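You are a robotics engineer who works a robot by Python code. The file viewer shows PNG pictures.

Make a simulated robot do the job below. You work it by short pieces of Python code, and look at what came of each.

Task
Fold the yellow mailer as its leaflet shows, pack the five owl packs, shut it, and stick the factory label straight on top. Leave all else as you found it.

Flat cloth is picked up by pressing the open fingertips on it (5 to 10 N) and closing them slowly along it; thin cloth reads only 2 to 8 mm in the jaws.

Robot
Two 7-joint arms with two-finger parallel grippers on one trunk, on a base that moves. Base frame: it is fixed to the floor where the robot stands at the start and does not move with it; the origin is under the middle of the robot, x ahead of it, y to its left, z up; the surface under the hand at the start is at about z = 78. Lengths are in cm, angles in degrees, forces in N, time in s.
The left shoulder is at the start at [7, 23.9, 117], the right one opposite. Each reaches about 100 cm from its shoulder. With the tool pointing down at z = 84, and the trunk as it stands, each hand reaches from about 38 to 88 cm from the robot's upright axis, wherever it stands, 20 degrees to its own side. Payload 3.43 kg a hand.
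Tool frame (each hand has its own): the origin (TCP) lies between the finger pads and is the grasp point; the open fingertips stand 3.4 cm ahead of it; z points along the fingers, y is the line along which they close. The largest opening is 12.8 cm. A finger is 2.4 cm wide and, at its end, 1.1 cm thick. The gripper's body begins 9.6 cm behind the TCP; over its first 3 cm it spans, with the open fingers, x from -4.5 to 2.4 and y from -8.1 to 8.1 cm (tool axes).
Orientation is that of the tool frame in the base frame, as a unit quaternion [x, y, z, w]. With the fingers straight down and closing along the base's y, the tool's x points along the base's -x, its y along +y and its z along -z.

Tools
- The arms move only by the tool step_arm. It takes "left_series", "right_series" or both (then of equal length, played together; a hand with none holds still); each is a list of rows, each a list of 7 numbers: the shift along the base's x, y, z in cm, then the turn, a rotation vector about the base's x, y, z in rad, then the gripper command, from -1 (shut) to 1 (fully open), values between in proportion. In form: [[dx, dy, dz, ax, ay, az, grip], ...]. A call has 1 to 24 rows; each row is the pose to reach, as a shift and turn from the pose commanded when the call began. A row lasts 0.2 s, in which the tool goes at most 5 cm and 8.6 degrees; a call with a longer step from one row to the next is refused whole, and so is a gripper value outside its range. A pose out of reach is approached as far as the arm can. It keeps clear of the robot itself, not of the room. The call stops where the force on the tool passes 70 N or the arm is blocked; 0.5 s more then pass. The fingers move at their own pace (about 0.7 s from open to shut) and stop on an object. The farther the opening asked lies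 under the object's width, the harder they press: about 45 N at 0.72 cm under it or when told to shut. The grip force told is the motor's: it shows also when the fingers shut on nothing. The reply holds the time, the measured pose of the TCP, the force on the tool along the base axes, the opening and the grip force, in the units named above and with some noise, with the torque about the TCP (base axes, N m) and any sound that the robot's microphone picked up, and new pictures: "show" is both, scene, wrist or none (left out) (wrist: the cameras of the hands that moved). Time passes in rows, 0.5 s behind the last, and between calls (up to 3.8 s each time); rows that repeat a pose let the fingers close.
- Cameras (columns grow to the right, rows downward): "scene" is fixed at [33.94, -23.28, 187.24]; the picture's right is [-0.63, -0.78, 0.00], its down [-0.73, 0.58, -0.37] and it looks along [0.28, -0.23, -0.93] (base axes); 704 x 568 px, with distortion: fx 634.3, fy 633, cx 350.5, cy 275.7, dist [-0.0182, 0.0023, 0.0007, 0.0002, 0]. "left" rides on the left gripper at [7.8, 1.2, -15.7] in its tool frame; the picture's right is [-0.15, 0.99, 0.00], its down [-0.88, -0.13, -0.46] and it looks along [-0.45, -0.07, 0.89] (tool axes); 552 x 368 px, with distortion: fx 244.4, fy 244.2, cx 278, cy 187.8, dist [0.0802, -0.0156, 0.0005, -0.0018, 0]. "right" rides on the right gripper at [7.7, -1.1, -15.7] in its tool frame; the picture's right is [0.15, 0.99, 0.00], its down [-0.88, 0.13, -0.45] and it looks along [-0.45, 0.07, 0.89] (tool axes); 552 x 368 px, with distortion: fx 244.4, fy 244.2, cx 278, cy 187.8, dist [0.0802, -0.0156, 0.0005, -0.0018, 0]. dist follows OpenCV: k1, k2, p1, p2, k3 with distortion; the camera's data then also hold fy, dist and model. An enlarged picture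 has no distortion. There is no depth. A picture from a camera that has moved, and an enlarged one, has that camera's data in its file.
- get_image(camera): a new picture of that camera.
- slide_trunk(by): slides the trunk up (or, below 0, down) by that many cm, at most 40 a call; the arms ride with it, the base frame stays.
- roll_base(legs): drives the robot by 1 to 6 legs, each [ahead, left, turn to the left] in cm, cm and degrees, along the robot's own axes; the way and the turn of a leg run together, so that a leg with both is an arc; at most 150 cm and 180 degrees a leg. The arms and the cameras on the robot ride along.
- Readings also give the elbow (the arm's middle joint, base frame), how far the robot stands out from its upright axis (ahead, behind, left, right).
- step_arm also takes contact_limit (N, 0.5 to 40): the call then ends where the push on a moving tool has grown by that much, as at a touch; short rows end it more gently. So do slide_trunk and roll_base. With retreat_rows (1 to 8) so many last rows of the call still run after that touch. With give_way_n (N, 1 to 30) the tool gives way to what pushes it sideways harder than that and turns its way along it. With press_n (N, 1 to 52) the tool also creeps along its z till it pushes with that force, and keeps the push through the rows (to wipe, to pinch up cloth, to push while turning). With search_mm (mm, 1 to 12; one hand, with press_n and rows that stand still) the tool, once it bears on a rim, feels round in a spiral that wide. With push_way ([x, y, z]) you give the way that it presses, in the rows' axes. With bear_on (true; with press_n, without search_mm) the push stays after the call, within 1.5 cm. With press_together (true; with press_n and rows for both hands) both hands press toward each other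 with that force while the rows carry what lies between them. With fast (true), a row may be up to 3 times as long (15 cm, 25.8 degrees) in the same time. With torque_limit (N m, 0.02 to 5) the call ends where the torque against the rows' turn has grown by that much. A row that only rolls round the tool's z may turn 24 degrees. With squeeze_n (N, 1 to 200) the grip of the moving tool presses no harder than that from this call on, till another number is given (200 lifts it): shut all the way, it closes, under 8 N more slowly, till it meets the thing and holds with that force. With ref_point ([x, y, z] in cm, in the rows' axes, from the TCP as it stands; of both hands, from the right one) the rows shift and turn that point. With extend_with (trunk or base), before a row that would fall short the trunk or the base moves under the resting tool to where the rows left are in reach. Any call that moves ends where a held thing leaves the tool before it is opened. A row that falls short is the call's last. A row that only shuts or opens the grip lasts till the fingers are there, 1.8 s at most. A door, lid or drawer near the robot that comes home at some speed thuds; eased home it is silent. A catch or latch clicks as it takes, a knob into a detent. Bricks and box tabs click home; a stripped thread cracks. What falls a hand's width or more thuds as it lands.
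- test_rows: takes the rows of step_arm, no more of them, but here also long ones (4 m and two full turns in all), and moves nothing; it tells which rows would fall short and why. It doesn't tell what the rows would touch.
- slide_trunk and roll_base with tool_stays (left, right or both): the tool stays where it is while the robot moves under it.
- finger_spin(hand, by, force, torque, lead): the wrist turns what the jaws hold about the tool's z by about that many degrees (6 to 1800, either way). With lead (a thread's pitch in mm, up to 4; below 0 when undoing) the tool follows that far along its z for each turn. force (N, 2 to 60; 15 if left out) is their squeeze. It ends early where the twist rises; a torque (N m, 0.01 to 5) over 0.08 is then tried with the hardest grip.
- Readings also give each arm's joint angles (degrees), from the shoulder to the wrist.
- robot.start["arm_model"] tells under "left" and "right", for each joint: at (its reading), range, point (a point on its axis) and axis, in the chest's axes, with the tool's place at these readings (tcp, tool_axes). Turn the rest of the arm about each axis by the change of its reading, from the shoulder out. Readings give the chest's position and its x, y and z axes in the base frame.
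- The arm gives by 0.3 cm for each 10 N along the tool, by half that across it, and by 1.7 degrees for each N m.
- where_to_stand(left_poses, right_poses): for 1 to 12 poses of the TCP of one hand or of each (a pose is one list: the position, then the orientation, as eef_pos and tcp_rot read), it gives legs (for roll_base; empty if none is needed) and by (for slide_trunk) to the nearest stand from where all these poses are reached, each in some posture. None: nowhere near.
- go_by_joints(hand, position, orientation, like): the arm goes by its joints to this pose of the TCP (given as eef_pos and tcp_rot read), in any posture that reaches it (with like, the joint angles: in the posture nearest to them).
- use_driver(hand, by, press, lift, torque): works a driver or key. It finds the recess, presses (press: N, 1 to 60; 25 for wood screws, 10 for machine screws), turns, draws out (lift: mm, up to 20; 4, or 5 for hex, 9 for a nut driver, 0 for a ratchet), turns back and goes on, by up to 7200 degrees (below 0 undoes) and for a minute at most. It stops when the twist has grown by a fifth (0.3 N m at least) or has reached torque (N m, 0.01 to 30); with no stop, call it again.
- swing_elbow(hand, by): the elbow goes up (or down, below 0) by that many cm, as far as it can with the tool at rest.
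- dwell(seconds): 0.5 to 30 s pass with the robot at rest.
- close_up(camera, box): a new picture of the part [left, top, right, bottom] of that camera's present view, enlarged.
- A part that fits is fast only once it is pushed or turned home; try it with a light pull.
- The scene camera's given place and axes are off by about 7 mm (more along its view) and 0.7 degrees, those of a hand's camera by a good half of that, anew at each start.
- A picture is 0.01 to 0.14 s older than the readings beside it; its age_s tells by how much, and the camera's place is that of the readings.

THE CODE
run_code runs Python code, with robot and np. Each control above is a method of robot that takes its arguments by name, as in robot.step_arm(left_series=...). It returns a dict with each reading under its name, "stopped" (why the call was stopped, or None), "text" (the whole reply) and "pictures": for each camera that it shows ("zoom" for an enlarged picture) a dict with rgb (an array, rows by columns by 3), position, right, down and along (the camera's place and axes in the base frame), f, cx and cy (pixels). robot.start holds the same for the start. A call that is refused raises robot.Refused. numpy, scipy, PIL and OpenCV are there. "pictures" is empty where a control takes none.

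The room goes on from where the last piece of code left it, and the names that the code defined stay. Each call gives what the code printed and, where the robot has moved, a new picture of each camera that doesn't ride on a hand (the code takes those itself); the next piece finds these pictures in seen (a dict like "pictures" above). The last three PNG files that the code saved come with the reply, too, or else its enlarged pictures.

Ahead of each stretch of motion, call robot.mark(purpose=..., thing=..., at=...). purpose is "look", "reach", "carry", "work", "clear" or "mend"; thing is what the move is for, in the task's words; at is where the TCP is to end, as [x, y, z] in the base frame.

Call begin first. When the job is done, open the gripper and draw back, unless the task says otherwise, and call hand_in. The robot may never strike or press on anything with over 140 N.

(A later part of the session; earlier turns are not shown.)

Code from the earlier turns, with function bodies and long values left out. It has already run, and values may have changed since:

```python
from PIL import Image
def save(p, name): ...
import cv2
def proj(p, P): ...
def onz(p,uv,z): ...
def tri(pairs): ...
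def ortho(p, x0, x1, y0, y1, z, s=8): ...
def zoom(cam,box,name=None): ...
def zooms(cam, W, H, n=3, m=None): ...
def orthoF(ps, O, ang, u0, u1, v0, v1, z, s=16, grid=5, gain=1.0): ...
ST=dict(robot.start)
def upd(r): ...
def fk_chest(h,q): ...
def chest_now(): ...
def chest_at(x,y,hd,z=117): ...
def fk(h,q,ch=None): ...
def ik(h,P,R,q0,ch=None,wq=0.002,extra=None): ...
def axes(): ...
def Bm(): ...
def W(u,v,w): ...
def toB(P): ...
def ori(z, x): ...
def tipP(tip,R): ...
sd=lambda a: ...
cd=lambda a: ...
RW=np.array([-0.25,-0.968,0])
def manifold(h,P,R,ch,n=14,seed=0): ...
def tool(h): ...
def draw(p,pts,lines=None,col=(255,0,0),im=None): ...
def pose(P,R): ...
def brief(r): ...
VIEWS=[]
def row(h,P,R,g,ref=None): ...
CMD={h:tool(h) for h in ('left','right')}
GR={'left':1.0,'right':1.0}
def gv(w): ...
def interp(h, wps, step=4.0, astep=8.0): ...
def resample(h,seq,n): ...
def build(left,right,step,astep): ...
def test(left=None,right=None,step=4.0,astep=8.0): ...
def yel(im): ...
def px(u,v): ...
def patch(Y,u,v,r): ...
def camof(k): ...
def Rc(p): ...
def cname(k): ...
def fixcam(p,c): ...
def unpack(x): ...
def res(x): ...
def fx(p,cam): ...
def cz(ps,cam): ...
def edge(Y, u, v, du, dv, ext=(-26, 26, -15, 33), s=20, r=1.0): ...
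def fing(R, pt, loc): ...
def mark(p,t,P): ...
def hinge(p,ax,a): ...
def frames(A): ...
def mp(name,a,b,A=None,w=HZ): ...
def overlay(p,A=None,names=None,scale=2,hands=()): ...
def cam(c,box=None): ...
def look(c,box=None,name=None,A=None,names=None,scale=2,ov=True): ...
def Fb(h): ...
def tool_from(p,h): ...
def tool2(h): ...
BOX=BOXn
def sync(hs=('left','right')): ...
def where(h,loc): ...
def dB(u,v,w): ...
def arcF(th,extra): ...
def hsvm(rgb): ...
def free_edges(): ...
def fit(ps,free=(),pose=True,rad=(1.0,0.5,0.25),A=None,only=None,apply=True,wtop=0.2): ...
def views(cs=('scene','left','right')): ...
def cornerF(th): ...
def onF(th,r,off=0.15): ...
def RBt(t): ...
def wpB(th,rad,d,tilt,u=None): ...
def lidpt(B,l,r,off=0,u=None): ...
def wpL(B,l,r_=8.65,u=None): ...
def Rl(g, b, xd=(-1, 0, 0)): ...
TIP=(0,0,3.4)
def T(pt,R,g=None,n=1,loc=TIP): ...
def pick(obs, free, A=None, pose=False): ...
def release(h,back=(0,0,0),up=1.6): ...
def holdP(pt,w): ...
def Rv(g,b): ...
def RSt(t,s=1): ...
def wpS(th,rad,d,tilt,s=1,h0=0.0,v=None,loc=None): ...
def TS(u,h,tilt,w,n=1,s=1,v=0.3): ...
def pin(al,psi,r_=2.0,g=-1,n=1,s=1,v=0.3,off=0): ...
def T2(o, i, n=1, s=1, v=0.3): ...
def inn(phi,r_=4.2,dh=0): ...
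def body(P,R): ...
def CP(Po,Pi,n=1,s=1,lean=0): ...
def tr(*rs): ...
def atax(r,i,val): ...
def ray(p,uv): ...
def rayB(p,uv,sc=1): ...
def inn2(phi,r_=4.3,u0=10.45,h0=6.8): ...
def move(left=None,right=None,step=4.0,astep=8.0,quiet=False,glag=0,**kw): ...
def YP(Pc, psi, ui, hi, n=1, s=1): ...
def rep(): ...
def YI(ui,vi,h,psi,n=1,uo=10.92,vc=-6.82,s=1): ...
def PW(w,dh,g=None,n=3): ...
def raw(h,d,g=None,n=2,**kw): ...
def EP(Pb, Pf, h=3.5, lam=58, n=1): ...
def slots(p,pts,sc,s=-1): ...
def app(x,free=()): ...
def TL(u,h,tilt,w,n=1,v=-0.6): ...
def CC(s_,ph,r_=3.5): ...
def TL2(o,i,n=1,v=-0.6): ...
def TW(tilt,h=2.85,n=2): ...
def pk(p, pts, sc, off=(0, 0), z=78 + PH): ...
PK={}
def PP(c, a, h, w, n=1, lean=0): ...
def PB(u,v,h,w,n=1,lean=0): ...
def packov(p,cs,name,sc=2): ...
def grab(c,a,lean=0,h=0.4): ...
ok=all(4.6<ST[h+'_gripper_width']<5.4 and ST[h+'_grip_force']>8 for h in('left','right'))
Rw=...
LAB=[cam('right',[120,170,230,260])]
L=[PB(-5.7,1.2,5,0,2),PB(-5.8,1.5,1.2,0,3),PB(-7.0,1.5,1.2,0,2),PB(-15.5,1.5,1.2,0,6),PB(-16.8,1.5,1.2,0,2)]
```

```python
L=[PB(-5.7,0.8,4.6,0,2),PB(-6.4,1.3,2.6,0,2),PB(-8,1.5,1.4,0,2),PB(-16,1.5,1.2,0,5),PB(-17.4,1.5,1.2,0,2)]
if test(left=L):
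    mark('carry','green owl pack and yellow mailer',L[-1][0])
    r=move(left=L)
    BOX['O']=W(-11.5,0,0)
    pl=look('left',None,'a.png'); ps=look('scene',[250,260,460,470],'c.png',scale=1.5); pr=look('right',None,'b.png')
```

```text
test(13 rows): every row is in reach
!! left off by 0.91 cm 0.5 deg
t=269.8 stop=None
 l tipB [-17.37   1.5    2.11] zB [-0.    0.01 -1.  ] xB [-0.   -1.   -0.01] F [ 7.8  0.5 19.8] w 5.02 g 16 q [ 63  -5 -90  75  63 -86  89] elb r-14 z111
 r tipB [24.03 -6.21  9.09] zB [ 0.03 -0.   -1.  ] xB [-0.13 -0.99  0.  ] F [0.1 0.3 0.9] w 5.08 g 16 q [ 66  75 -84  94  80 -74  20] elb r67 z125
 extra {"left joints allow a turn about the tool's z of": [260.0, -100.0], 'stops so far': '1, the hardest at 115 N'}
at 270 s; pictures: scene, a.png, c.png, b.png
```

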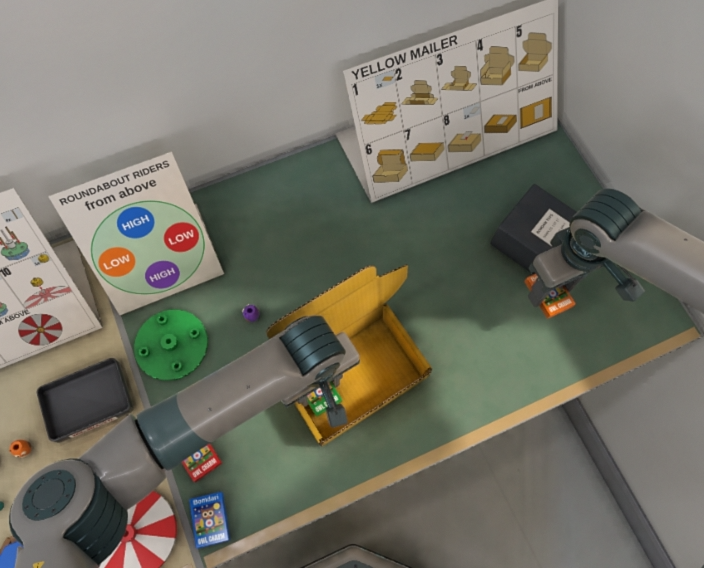

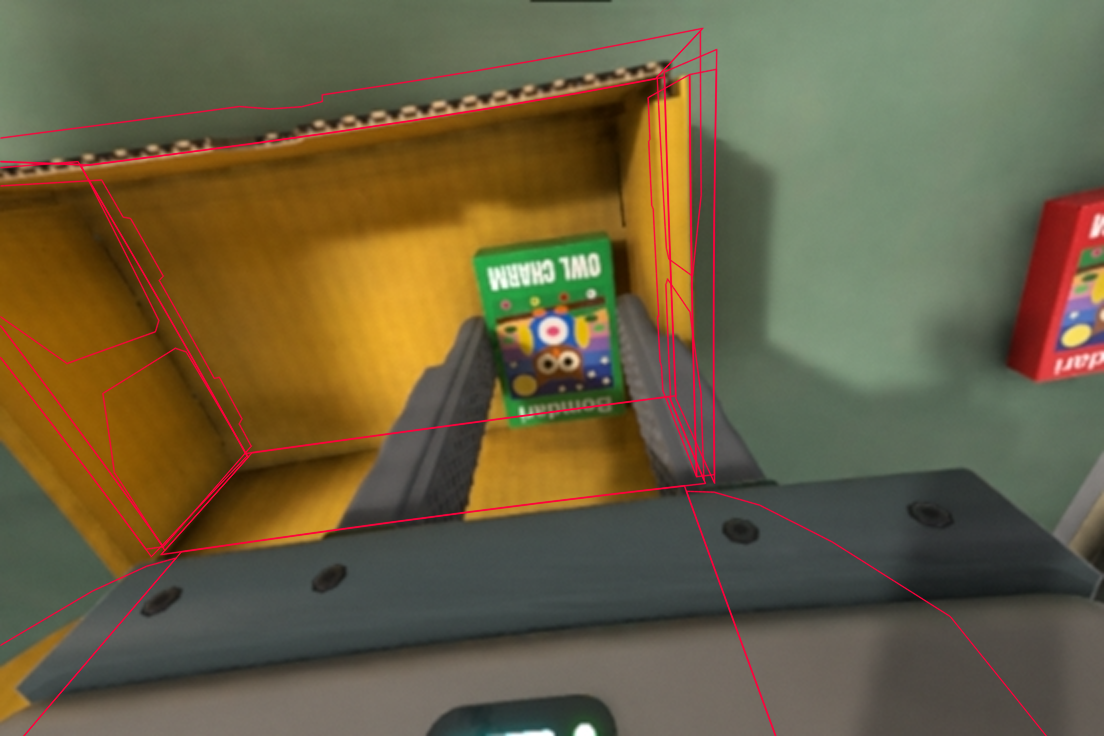

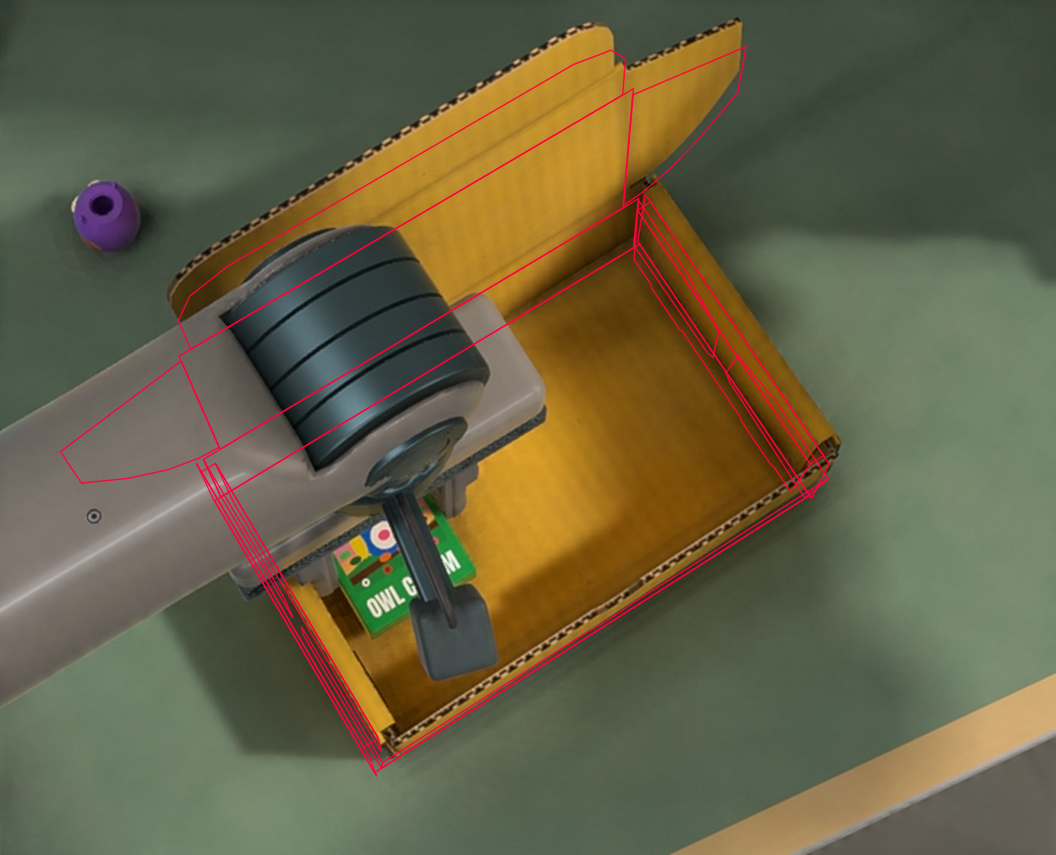

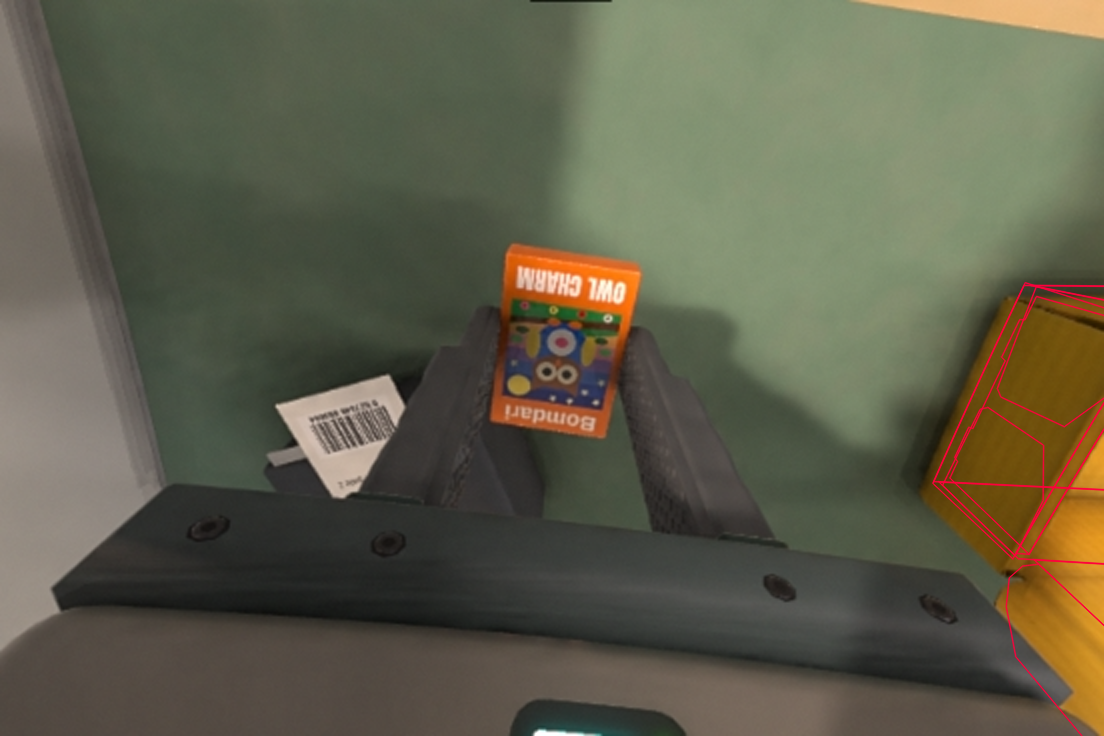

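```python
CMD['left']=(L[-1][0],L[-1][1])
k=2/1.5
x=pick([(pl,'F',-10.53,-12.97,(668,66)),(pl,'F',1.05,-12.97,(210,143)),(pl,'base',10.4,6.5,(240,468)),(ps,'F',10.53,-12.97,(834*k,443*k)),(ps,'F',-10.53,-12.97,(392*k,746*k)),(pr,'base',10.85,-6.8,(1006,296)),(pr,'base',10.85,6.8,(921,492))],('F',),pose=True); app(x,('F',))
print(where('left',TIP))
Pl,Rl_=tool2('left')
L=[(Pl+[0,0,0.3],Rl_,-1,2),PB(-4.6,0.8,2.4,0,2),PB(-3.5,0.7,1.6,0,2)]
mark('carry','green owl pack',PB(-3.5,0.7,0.65,0)[0])
r=move(left=L,quiet=True)
r=move(left=[PB(-3.5,0.7,0.45,0,4)],contact_limit=3)
pl=look('left',None,'a.png')
```

```text
pick [0.75 0.54 0.97] {'F': np.float64(85.8)} res 0.33
[-6.376  1.215  2.04 ]
t=273.1 stop=stopped in row 4 (left hand): the force on the tool changed by as much as was asked; the commanded pose now lies on the row's line, as far along as the tool got
 l tipB [-3.64  0.73  0.75] zB [ 0.  0. -1.] xB [-0.01 -1.   -0.  ] F [-1.1 -0.1  0.6] w 5.02 g 17 q [ 63  -9 -90  69  63 -84  88] elb r-11 z111
 r tipB [34.65 -7.4   8.99] zB [ 0.03 -0.01 -1.  ] xB [-0.14 -0.99  0.  ] F [-0.2 -0.   0.2] w 5.08 g 17 q [ 66  75 -84  94  80 -74  20] elb r67 z125
 extra {"left joints allow a turn about the tool's z of": [260.0, -100.0], 'stops so far': '1, the hardest at 115 N', 'stopped in row 4 (left hand)': "the force on the tool changed by as much as was asked; the commanded pose now lies on the row's line, as far along as the tool got"}
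at 273 s; pictures: scene, a.png
```

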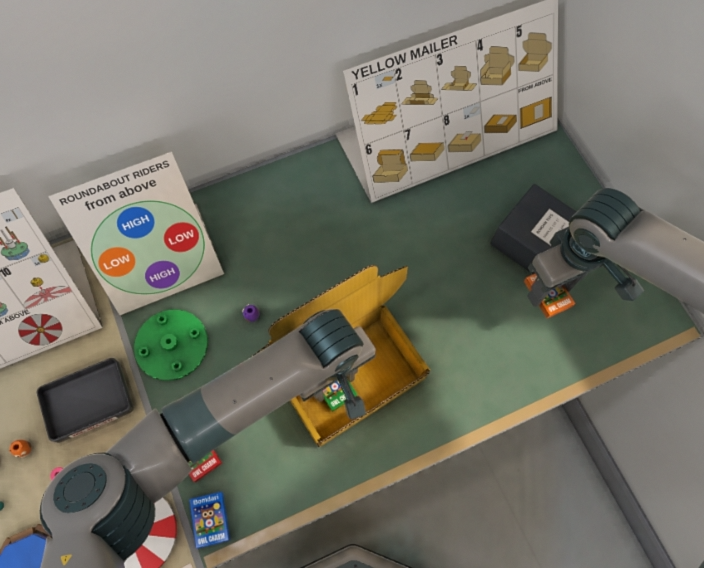

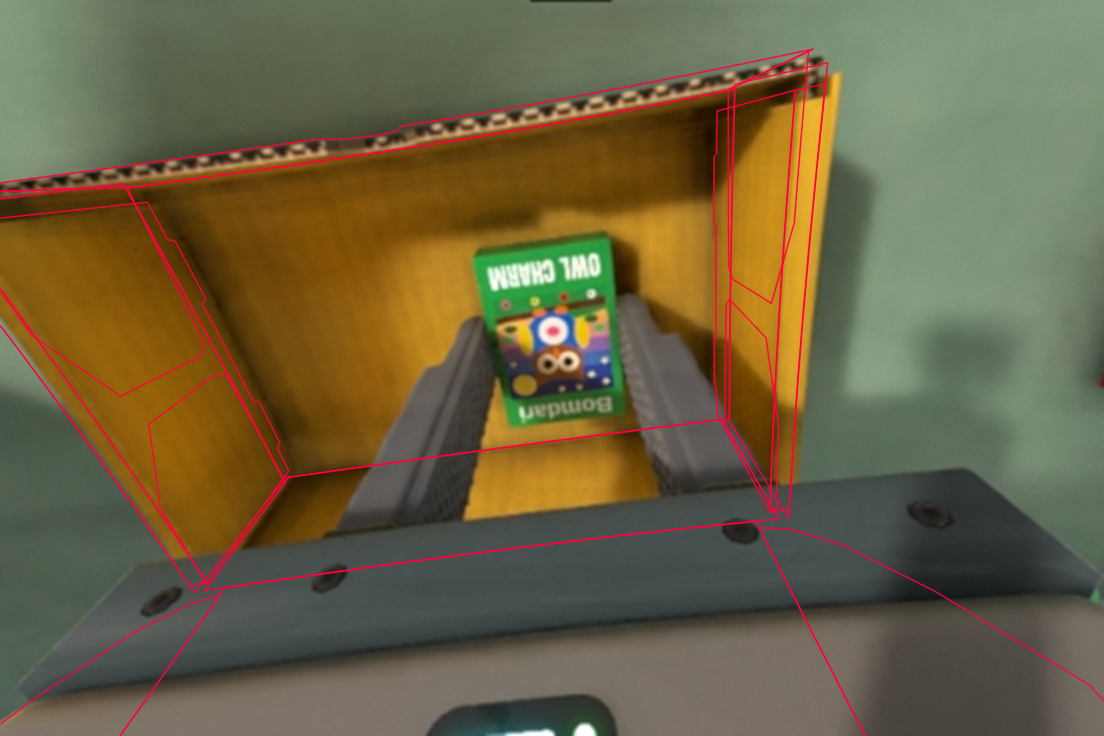

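```python
sync(['right']); GR['left']=GR['right']=-1
Pl,Rl_=CMD['left']; Pr,Rr_=CMD['right']
L=[(Pl,Rl_,gv(6.0),2),PB(-3.6,0.7,8.3,6.0,3),PB(-9,1,9.3,6.5,2),PP(W(-22,2,0),-4,8.5,7.2,4),PP(*PK['red'],4.5,7.2,3)]
Rw=[PB(33,-6.5,9,0,2,2),PB(10,0.3,9,0,7,3),PB(3.8,0.7,7.8,0,3,3),PB(3.5,0.7,4,0,2,3)]
if test(left=L,right=Rw):
    mark('carry','orange owl pack',PB(3.5,0.7,0.75,0)[0])
    r=move(left=L,right=Rw)
    pl=cam('left'); packov(pl,PK.values(),'a.png'); pr=look('right',None,'b.png')
```

```text
test(14 rows): every row is in reach
t=276.6 stop=None
 l tipB [-29.11   3.41   4.64] zB [ 0.01  0.   -1.  ] xB [ 0.06 -1.   -0.  ] F [-0.8 -0.1  0. ] w 7.26 g 0 q [ 64  26 -87 106  64 -87  92] elb r-37 z112
 r tipB [3.64 0.67 4.03] zB [ 0.06  0.   -1.  ] xB [-0. -1. -0.] F [-0.9  0.1 -0.7] w 5.08 g 16 q [ 64  46 -87 107  66 -83  54] elb r55 z116
 extra {"left joints allow a turn about the tool's z of": [270.0, -100.0], "right joints allow a turn about the tool's z of": [140.0, -230.0], 'stops so far': '1, the hardest at 115 N'}
at 277 s; pictures: scene, a.png, b.png
```

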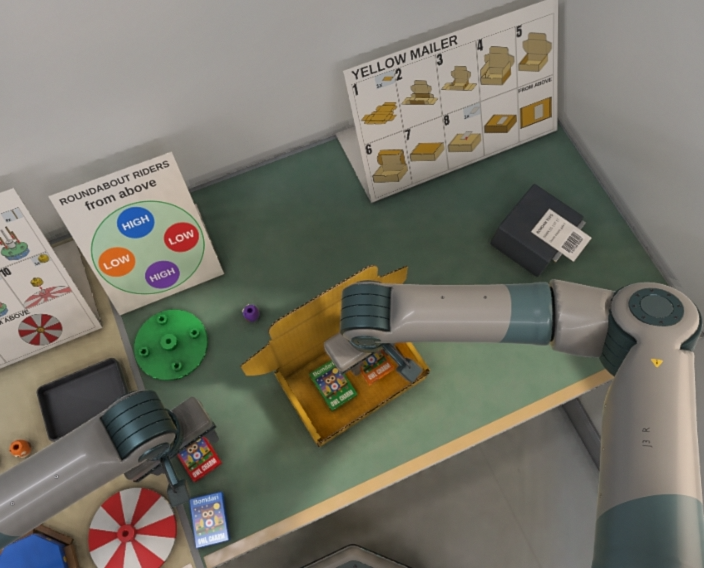

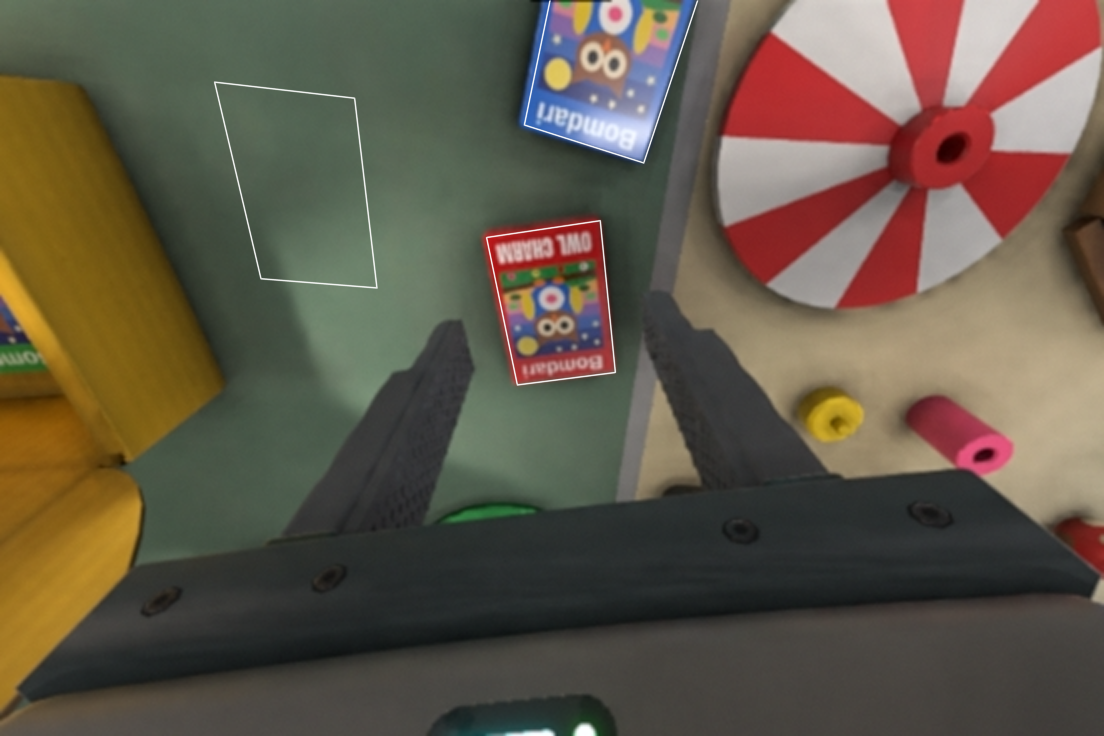

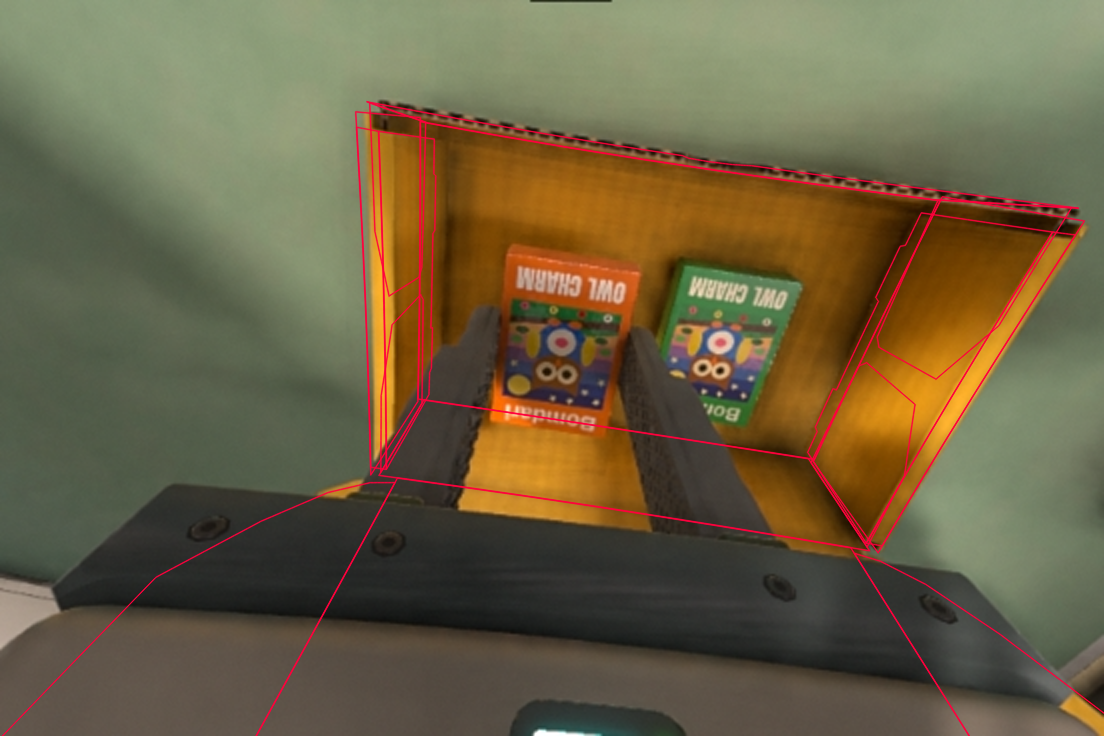

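```python
def SP(u,v,h,w,lam=72,n=1,s=1):
    # hand from the side (s=1 right), jaws across v; (u,v,h): middle of the fingertips' line
    R=ori([-s*sd(lam),0,-cd(lam)],[-s*cd(lam),0,sd(lam)]); return (fing(R,(s*u,v,h),TIP),R,gv(w) if w>0 else -1,n)
L=grab(*PK['red']); Rw=[PB(3.4,0.7,1.5,0,2,3),PB(3.4,0.7,0.72,0,2,3),PB(3.4,0.7,0.72,6.0,3,3)]
mark('carry','orange and red owl packs',Rw[-1][0])
r=move(left=L,right=Rw)
Rm=ori([-sd(25),0,-cd(25)],[-cd(25)*sd(50),-cd(50),sd(25)*sd(50)])
Rw=[PB(3.4,0.7,8.3,6,3,3),PB(12,-0.5,11,5,3,0),T((19,1.5,13),Rm,gv(4),4),SP(18.5,7.2,14,4,72,6)]
L=[PP(*PK['red'],4,0,2),PP(W(-22,2,0),-4,8.8,0,4),PB(-12,1,8.8,0,4),PB(1.5,0.7,8.8,0,4),PB(3.4,0.7,7,0,2),PB(3.4,0.7,3.1,0,2)]
test(left=L,right=Rw)
q=np.array(ST['right_joint angles'])
for w_ in Rw+[SP(7,7.2,14,0)]:
    q,e1,e2,pts=ik('right',w_[0],w_[1],q); print(q.round(0),round(e1,2),(pts@RW).round(0),pts[:,2].round(0))
```

```text
t=279.8 stop=None
 l tipB [-29.14   3.39   0.48] zB [ 0.  0. -1.] xB [ 0.06 -1.   -0.  ] F [-0.8 -0.1 -0.1] w 5.05 g 18 q [ 60  25 -89 102  61 -84  91] elb r-36 z111
 r tipB [3.48 0.57 0.87] zB [ 0.05  0.   -1.  ] xB [-0. -1. -0.] F [-0.6  0.4  0.4] w 5.97 g 0 q [ 62  44 -89 104  63 -80  54] elb r55 z115
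 extra {'left_mean force': [-0.21, -0.25, 0.24], 'right_mean force': [0.17, 0.17, -0.15], "left joints allow a turn about the tool's z of": [270.0, -110.0], "right joints allow a turn about the tool's z of": [150.0, -230.0], 'stops so far': '1, the hardest at 115 N'}
test(21 rows): right hand would fall short: row 21 (row 21: the arm is stretched; short by 1.0 cm and 10.0 degrees; the last pose is in reach with the trunk moved by -10.0 cm; with extend_with the robot looks for a place from which the rows are in reach)
[ 67.  46. -86. 109.  69. -86.  54.] 0.0 [19. 27. 36. 56. 48. 27. 28.] [130. 130. 127. 118. 116. 113. 108.]
[ 69.  57. -83. 107.  75. -83.  42.] 0.0 [19. 27. 37. 61. 55. 38. 38.] [130. 130. 128. 121. 119. 116. 111.]
[ 64.  63. -74.  84. 104. -77.  56.] 0.0 [19. 27. 38. 63. 63. 55. 53.] [130. 130. 128. 121. 119. 115. 110.]
[  61.   35.  -50.   10.  121. -114.   56.] 1.55 [19. 27. 34. 49. 57. 67. 62.] [130. 130. 125. 114. 109. 101. 100.]
[ 47.  41. -47.  49. 129. -96.  76.] 0.0 [19. 27. 35. 53. 56. 57. 52.] [130. 130. 124. 109. 105. 100.  99.]
at 280 s; pictures: scene
```

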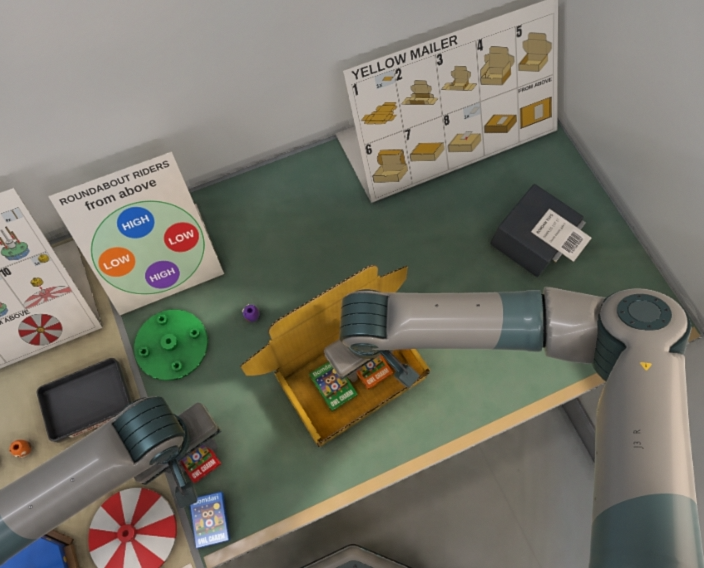

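```python
Rm=ori([-sd(22),0,-cd(22)],[-cd(22)*sd(50),-cd(50),sd(22)*sd(50)])
Rw=[PB(3.4,0.7,8.3,6,3,3),PB(12,-0.5,12,5,3,0),T((18,1.0,17),Rm,gv(4),5),SP(16.5,7.2,19.5,4,55,7)]
if test(left=L,right=Rw):
    mark('carry','red owl pack',PB(3.4,0.7,2.3,0)[0])
    r=move(left=L,right=Rw)
    pl=look('left',None,'a.png'); pr=look('right',None,'b.png')
```

```text
test(20 rows): every row is in reach
t=285.0 stop=None
 l tipB [3.14 0.69 3.08] zB [ 0. -0. -1.] xB [ 0. -1.  0.] F [ 0.7 -0.  -0.8] w 5.05 g 17 q [ 65 -20 -89  54  65 -84  84] elb r-3 z113
 r tipB [16.44  7.19 19.52] zB [-0.82 -0.   -0.57] xB [-0.57  0.    0.82] F [-0.   0.4 -0.1] w 3.96 g 0 q [ 65  53 -71  56 133 -92  78] elb r60 z119
 extra {"left joints allow a turn about the tool's z of": [250.0, -90.0], "right joints allow a turn about the tool's z of": [100.0, -250.0], 'stops so far': '1, the hardest at 115 N'}
at 285 s; pictures: scene, a.png, b.png
```

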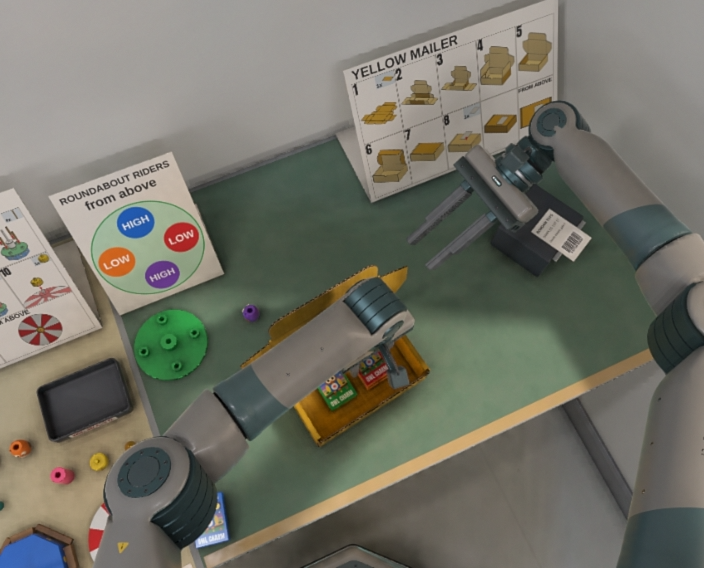

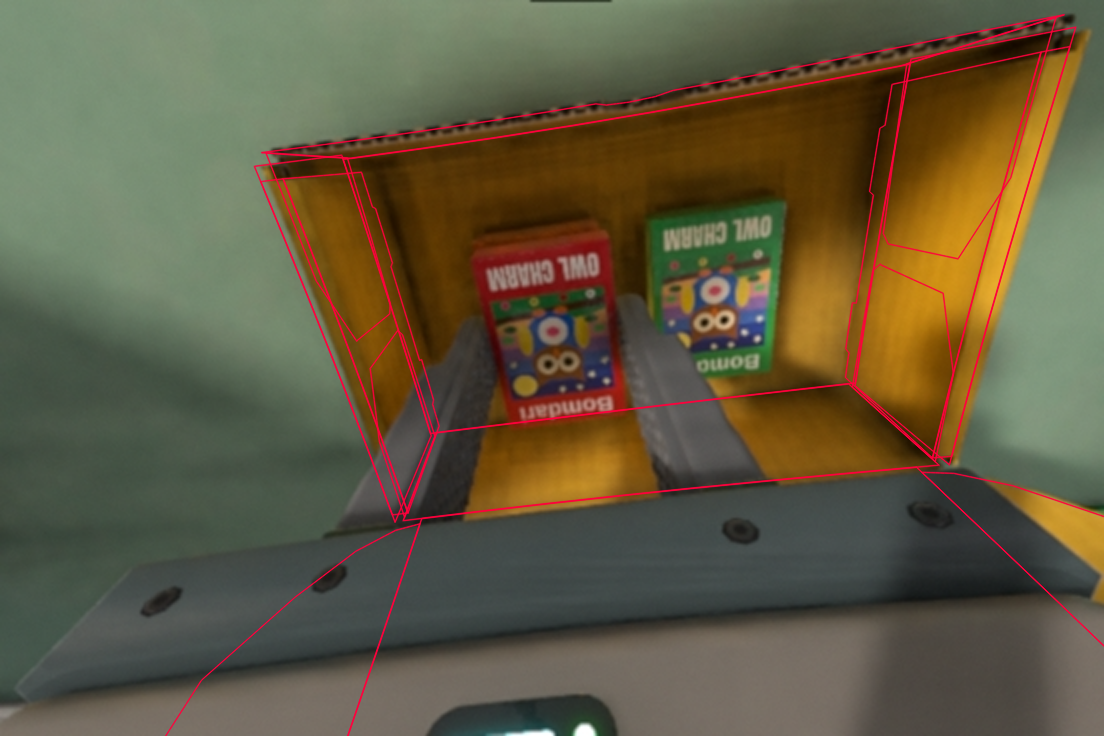

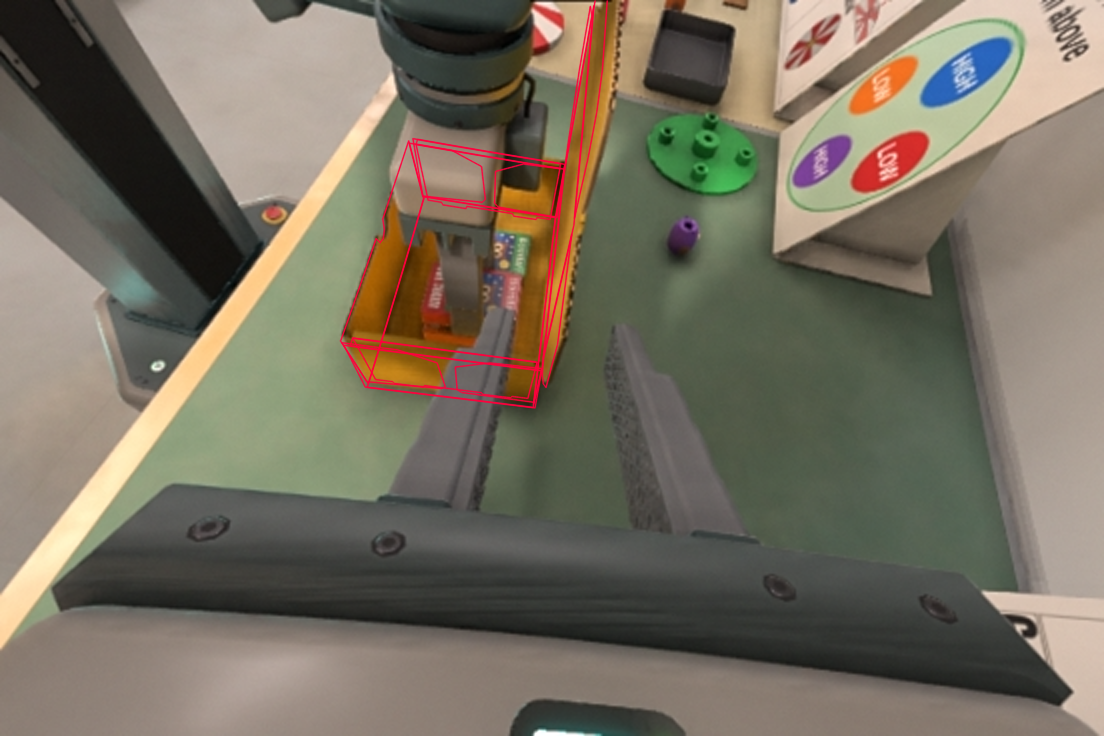

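```python
r=move(left=[PB(3.5,0.7,1.9,0,5)],contact_limit=3); hR=where('left',TIP); print(hR)
sync(['right']); GR['left']=-1; Pl,Rl_=CMD['left']
L=[(Pl,Rl_,gv(6.0),2),PB(3.2,0.7,8.3,6.0,2),PB(-9,-0.5,9.3,6.5,3),PP(W(-23,-5,0),-19,8.5,7,4),PP(*PK['blue'],3.5,7,3)]
if r['stopped'] and test(left=L):
    mark('reach','blue owl pack',PP(*PK['blue'],0.4,7)[0])
    r=move(left=L)
    pl=cam('left'); packov(pl,[PK['blue']],'a.png'); pl2=look('left',[240,20,420,240],'b.png',ov=False,scale=1.5)
```

```text
t=286.8 stop=stopped in row 5 (left hand): the force on the tool changed by as much as was asked; the commanded pose now lies on the row's line, as far along as the tool got
 l tipB [3.29 0.63 2.33] zB [ 0. -0. -1.] xB [ 0.01 -1.    0.  ] F [ 0.9 -0.8  1.1] w 5.05 g 17 q [ 64 -20 -89  53  64 -83  84] elb r-3 z113
 r tipB [16.44  7.18 19.48] zB [-0.82 -0.   -0.57] xB [-0.57  0.    0.82] F [ 1.   1.2 -0.6] w 3.96 g 0 q [ 65  53 -71  56 133 -92  78] elb r59 z119
 extra {"left joints allow a turn about the tool's z of": [250.0, -90.0], 'stops so far': '1, the hardest at 115 N', 'stopped in row 5 (left hand)': "the force on the tool changed by as much as was asked; the commanded pose now lies on the row's line, as far along as the tool got"}
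[3.46  0.726 2.266]
test(15 rows): every row is in reach
t=290.6 stop=None
 l tipB [-32.15  -6.91   3.63] zB [ 0.01  0.01 -1.  ] xB [-0.35 -0.94 -0.01] F [0.5 0.1 1. ] w 6.95 g 0 q [ 62  29 -95 123  59 -88  84] elb r-39 z111
 r tipB [16.48  7.17 19.49] zB [-0.82 -0.   -0.57] xB [-0.57  0.    0.82] F [-0.6  0.4  0.1] w 3.96 g 0 q [ 65  53 -71  55 133 -92  78] elb r59 z119
 extra {"left joints allow a turn about the tool's z of": [280.0, -110.0], 'stops so far': '1, the hardest at 115 N'}
at 291 s; pictures: scene, a.png, b.png
```

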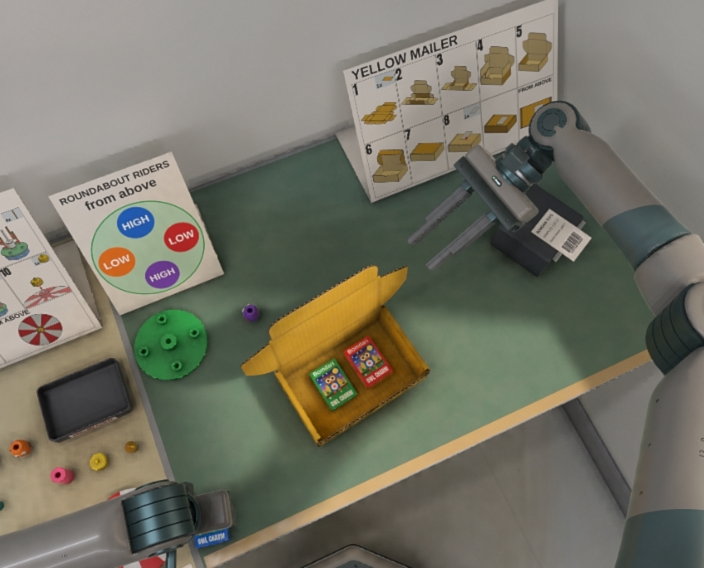

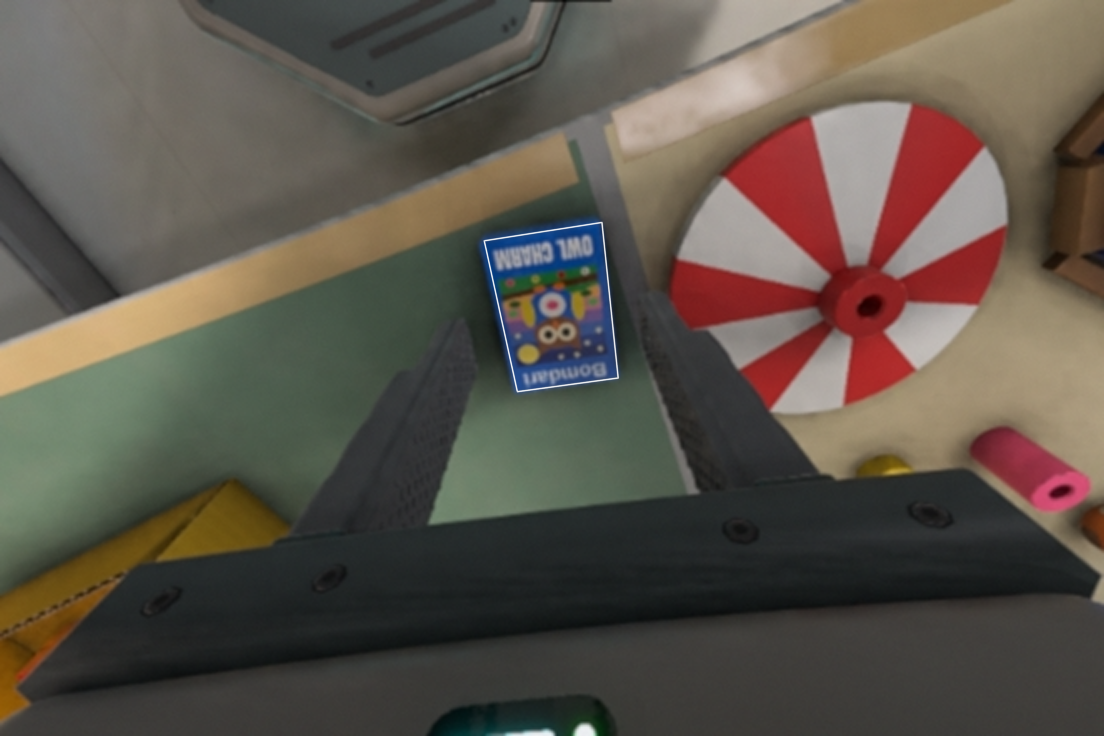

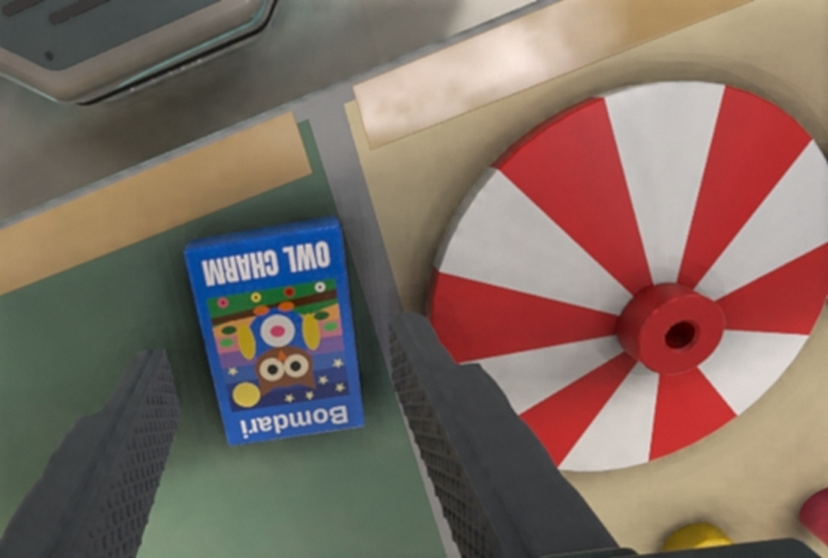

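```python
L=[PP(*PK['blue'],1.8,6.5,2),PP(*PK['blue'],0.4,6.3,2),PP(*PK['blue'],0.4,0,3)]
r=move(left=L)
if 4.6<ST['left_gripper_width']<5.4:
    L=[PP(*PK['blue'],4,0,2),PP(W(-23,-5,0),-19,8.8,0,3),PB(-12,-0.6,8.8,0,3),PB(-5,0.6,8.6,0,2),PB(-3.5,0.7,6.8,0,2),PB(-3.5,0.7,3,0,2),PB(-3.5,0.7,2.15,0,2)]
    mark('carry','blue owl pack',L[-1][0]); r=move(left=L)
    pl=look('left',None,'a.png')
v=fx(VIEWS[3]['full'],'left'); im=np.asarray(v['rgb']).astype(np.uint8); Image.fromarray(cv2.resize(im[0:80,430:540],None,fx=8,fy=8,interpolation=cv2.INTER_CUBIC)).save('b.png')
```

```text
t=293.7 stop=None
 l tipB [-32.17  -7.01   0.5 ] zB [-0.    0.01 -1.  ] xB [-0.35 -0.94 -0.01] F [0.3 0.5 1.5] w 5.07 g 15 q [ 59  29 -96 120  55 -86  82] elb r-39 z110
 r tipB [16.43  7.17 19.51] zB [-0.82 -0.   -0.57] xB [-0.57  0.    0.82] F [-0.4  0.3 -0.4] w 3.96 g 0 q [ 65  53 -71  55 133 -92  78] elb r59 z119
 extra {'left_mean force': [0.36, -0.29, 1.63], 'right_mean force': [0.13, 0.06, 0.26], "left joints allow a turn about the tool's z of": [280.0, -120.0], 'stops so far': '1, the hardest at 115 N'}
t=297.3 stop=None
 l tipB [-3.72  0.59  2.4 ] zB [-0.  0. -1.] xB [-0. -1. -0.] F [0.1 0.4 3.6] w 5.07 g 15 q [ 63  -9 -89  71  63 -86  89] elb r-11 z111
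 r tipB [16.44  7.17 19.54] zB [-0.82 -0.   -0.57] xB [-0.57  0.    0.82] F [ 0.1 -1.3 -0.1] w 3.96 g 0 q [ 66  53 -71  56 133 -92  78] elb r60 z119
 extra {"left joints allow a turn about the tool's z of": [260.0, -100.0], 'stops so far': '1, the hardest at 115 N'}
at 297 s; pictures: scene, a.png, b.png
```

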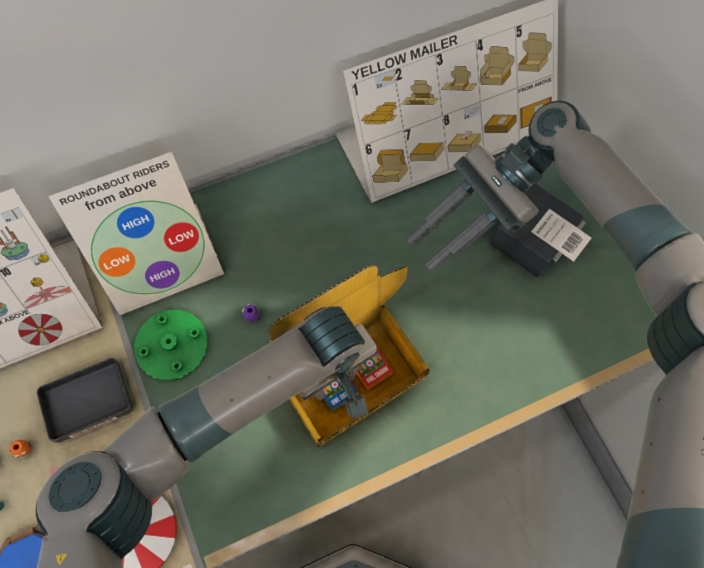

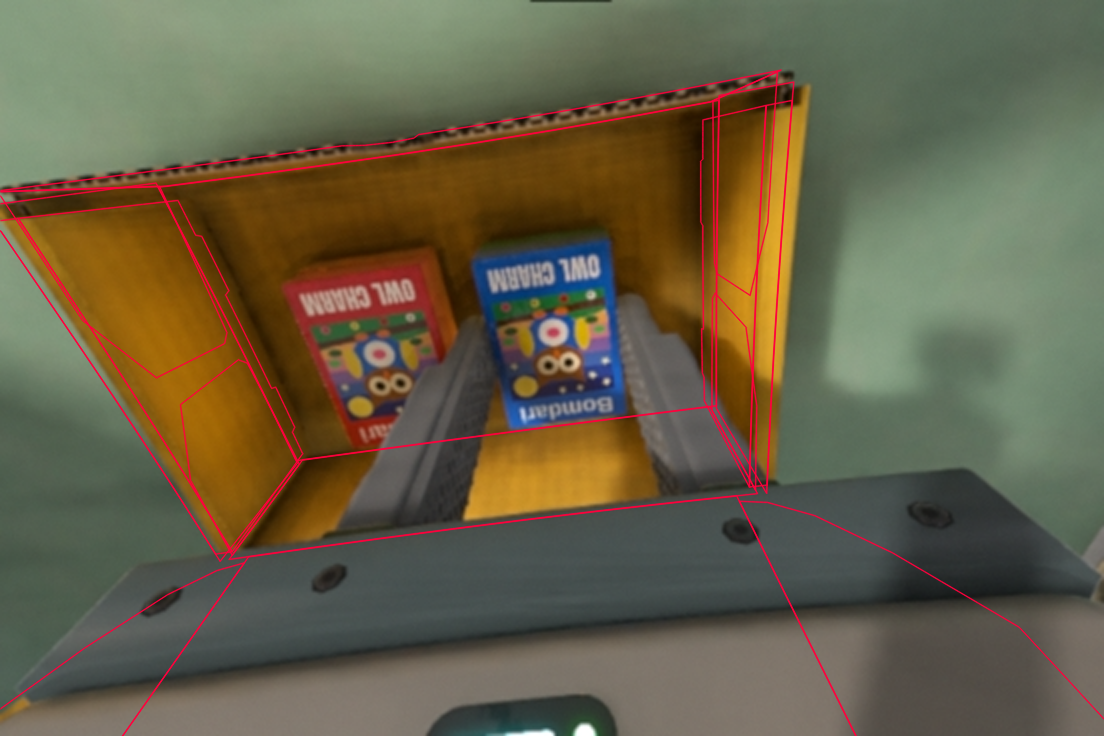

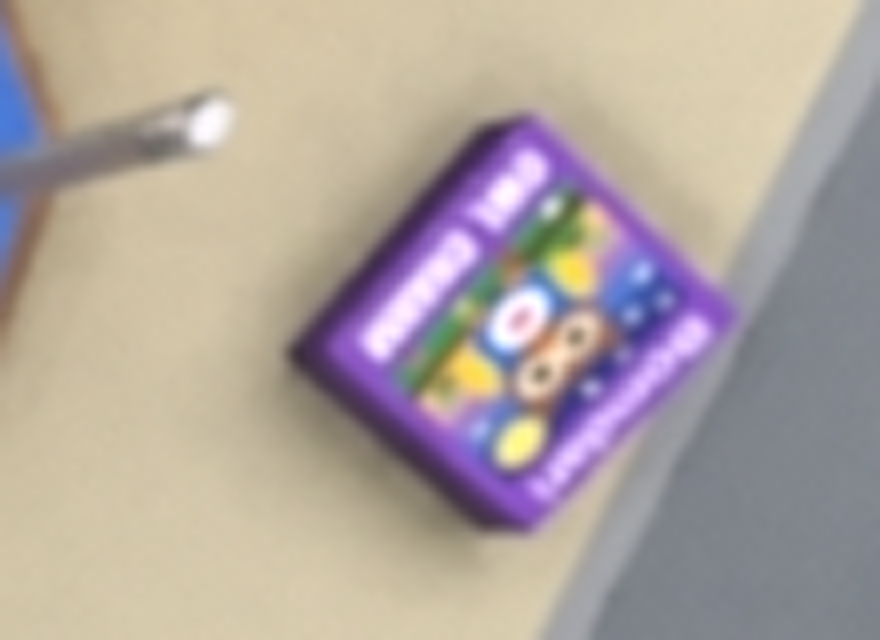

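```python
PK['purple']=pk(v,[(742,312),(532,532),(322,360),(535,112)],8,(430,0))
print('pole foot',onz(v,[[(800+.5)/2,59/2]],80.5)); o=np.asarray(v['position']); d=ray(v,[(430+208/8,122/8)])[0]; pf=onz(v,[[400,29.5]],80.5); tt=((pf-o)[:2]@d[:2])/(d[:2]@d[:2]); print('pole top',o+tt*d)
c,a=PK['purple']; Pl,Rl_=CMD['left']
L=[(Pl,Rl_,gv(6.0),2),PB(-3.8,0.5,9,6.0,2),PP(W(-13,-0.8,0),-3,15,6.5,3),PP((53,-8,0),10,21,7,4),PP((56,20,0),a-12,22,7.5,7),PP(c+[-1,-2,0],a,15,7.5,4),PP(c,a,8,7.5,2)]
test(left=L+[PP(c,a,0.4,7)])
q=np.array(ST['left_joint angles'])
for w_ in L[1:]+[PP(c,a,0.4,7)]:
    q,e1,e2,pts=ik('left',w_[0],w_[1],q); print(q.round(0),round(e1,2),pts[3].round(0),pts[5].round(0))
```

```text
[64.31 36.52 79.6 ] box [-77.34   3.9    1.6 ] L 7.32 W 5.26 ang 50.1 49.6
pole foot [59.354 18.691 80.5  ]
pole top [59.475 18.654 96.181]
test(29 rows): every row is in reach
[ 68.  -8. -85.  76.  67. -92.  92.] 0.0 [ 55.  -2. 114.] [ 53. -36. 114.]
[ 70.   4. -82.  97.  71. -99. 102.] 0.0 [ 59.   6. 116.] [ 53. -27. 120.]
[  72.   29.  -75.  125.   80. -104.  118.] 0.0 [ 60.  24. 119.] [ 53.  -8. 126.]
[ 68.  73. -71. 134.  85. -93. 113.] 0.0 [ 44.  52. 125.] [ 56.  20. 127.]
[ 61.  84. -75. 113.  82. -79.  95.] 0.0 [ 38.  56. 127.] [ 63.  35. 120.]
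[ 56.  81. -79. 106.  79. -70.  91.] 0.0 [ 39.  55. 125.] [ 64.  37. 113.]
[ 50.  77. -82. 100.  75. -62.  91.] 0.0 [ 40.  53. 122.] [ 64.  37. 105.]
at 297 s; pictures: scene
```

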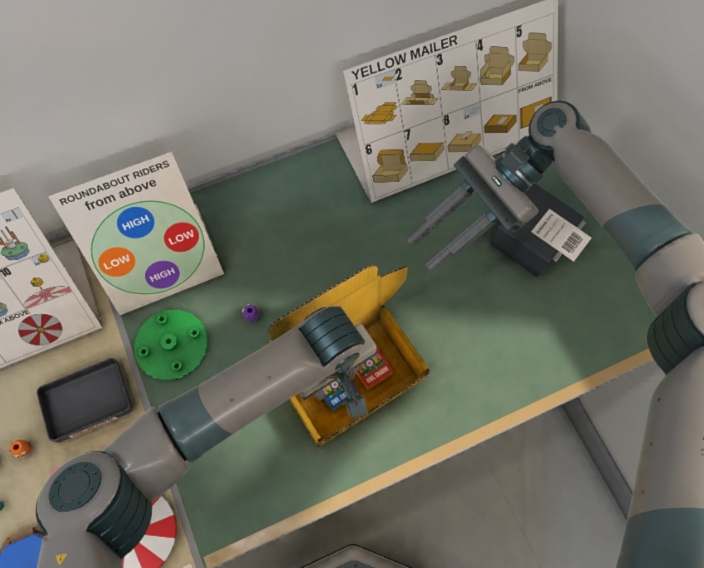

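```python
L=[(Pl,Rl_,gv(6.0),2),PB(-3.8,0.5,9,6.0,2),PP(W(-13,-0.8,0),-3,15,6.5,3),PP((53,-8,0),10,22,7,4),PP((55,21,0),a-12,23.5,7.5,7),PP(c+[-1,-1.5,0],a,15,7.5,4),PP(c,a,7,7.5,2)]
mark('reach','purple owl pack',PP(c,a,0.4,7)[0])
r=move(left=L,step=4.7)
pl=cam('left'); packov(pl,[PK['purple']],'a.png')
```

```text
t=304.9 stop=None
 l tipB [-77.54   3.97   7.1 ] zB [-0. -0. -1.] xB [ 0.83 -0.56 -0.  ] F [-0.1  0.9 -0.4] w 7.46 g 0 q [ 62  82 -87 106  78 -67  92] elb r-63 z126
 r tipB [16.42  7.18 19.47] zB [-0.82 -0.   -0.57] xB [-0.57  0.    0.82] F [ 0.  -0.2  0.5] w 3.96 g 0 q [ 66  53 -71  55 133 -92  77] elb r59 z119
 extra {"left joints allow a turn about the tool's z of": [260.0, -80.0], 'stops so far': '1, the hardest at 115 N'}
at 305 s; pictures: scene, a.png
```

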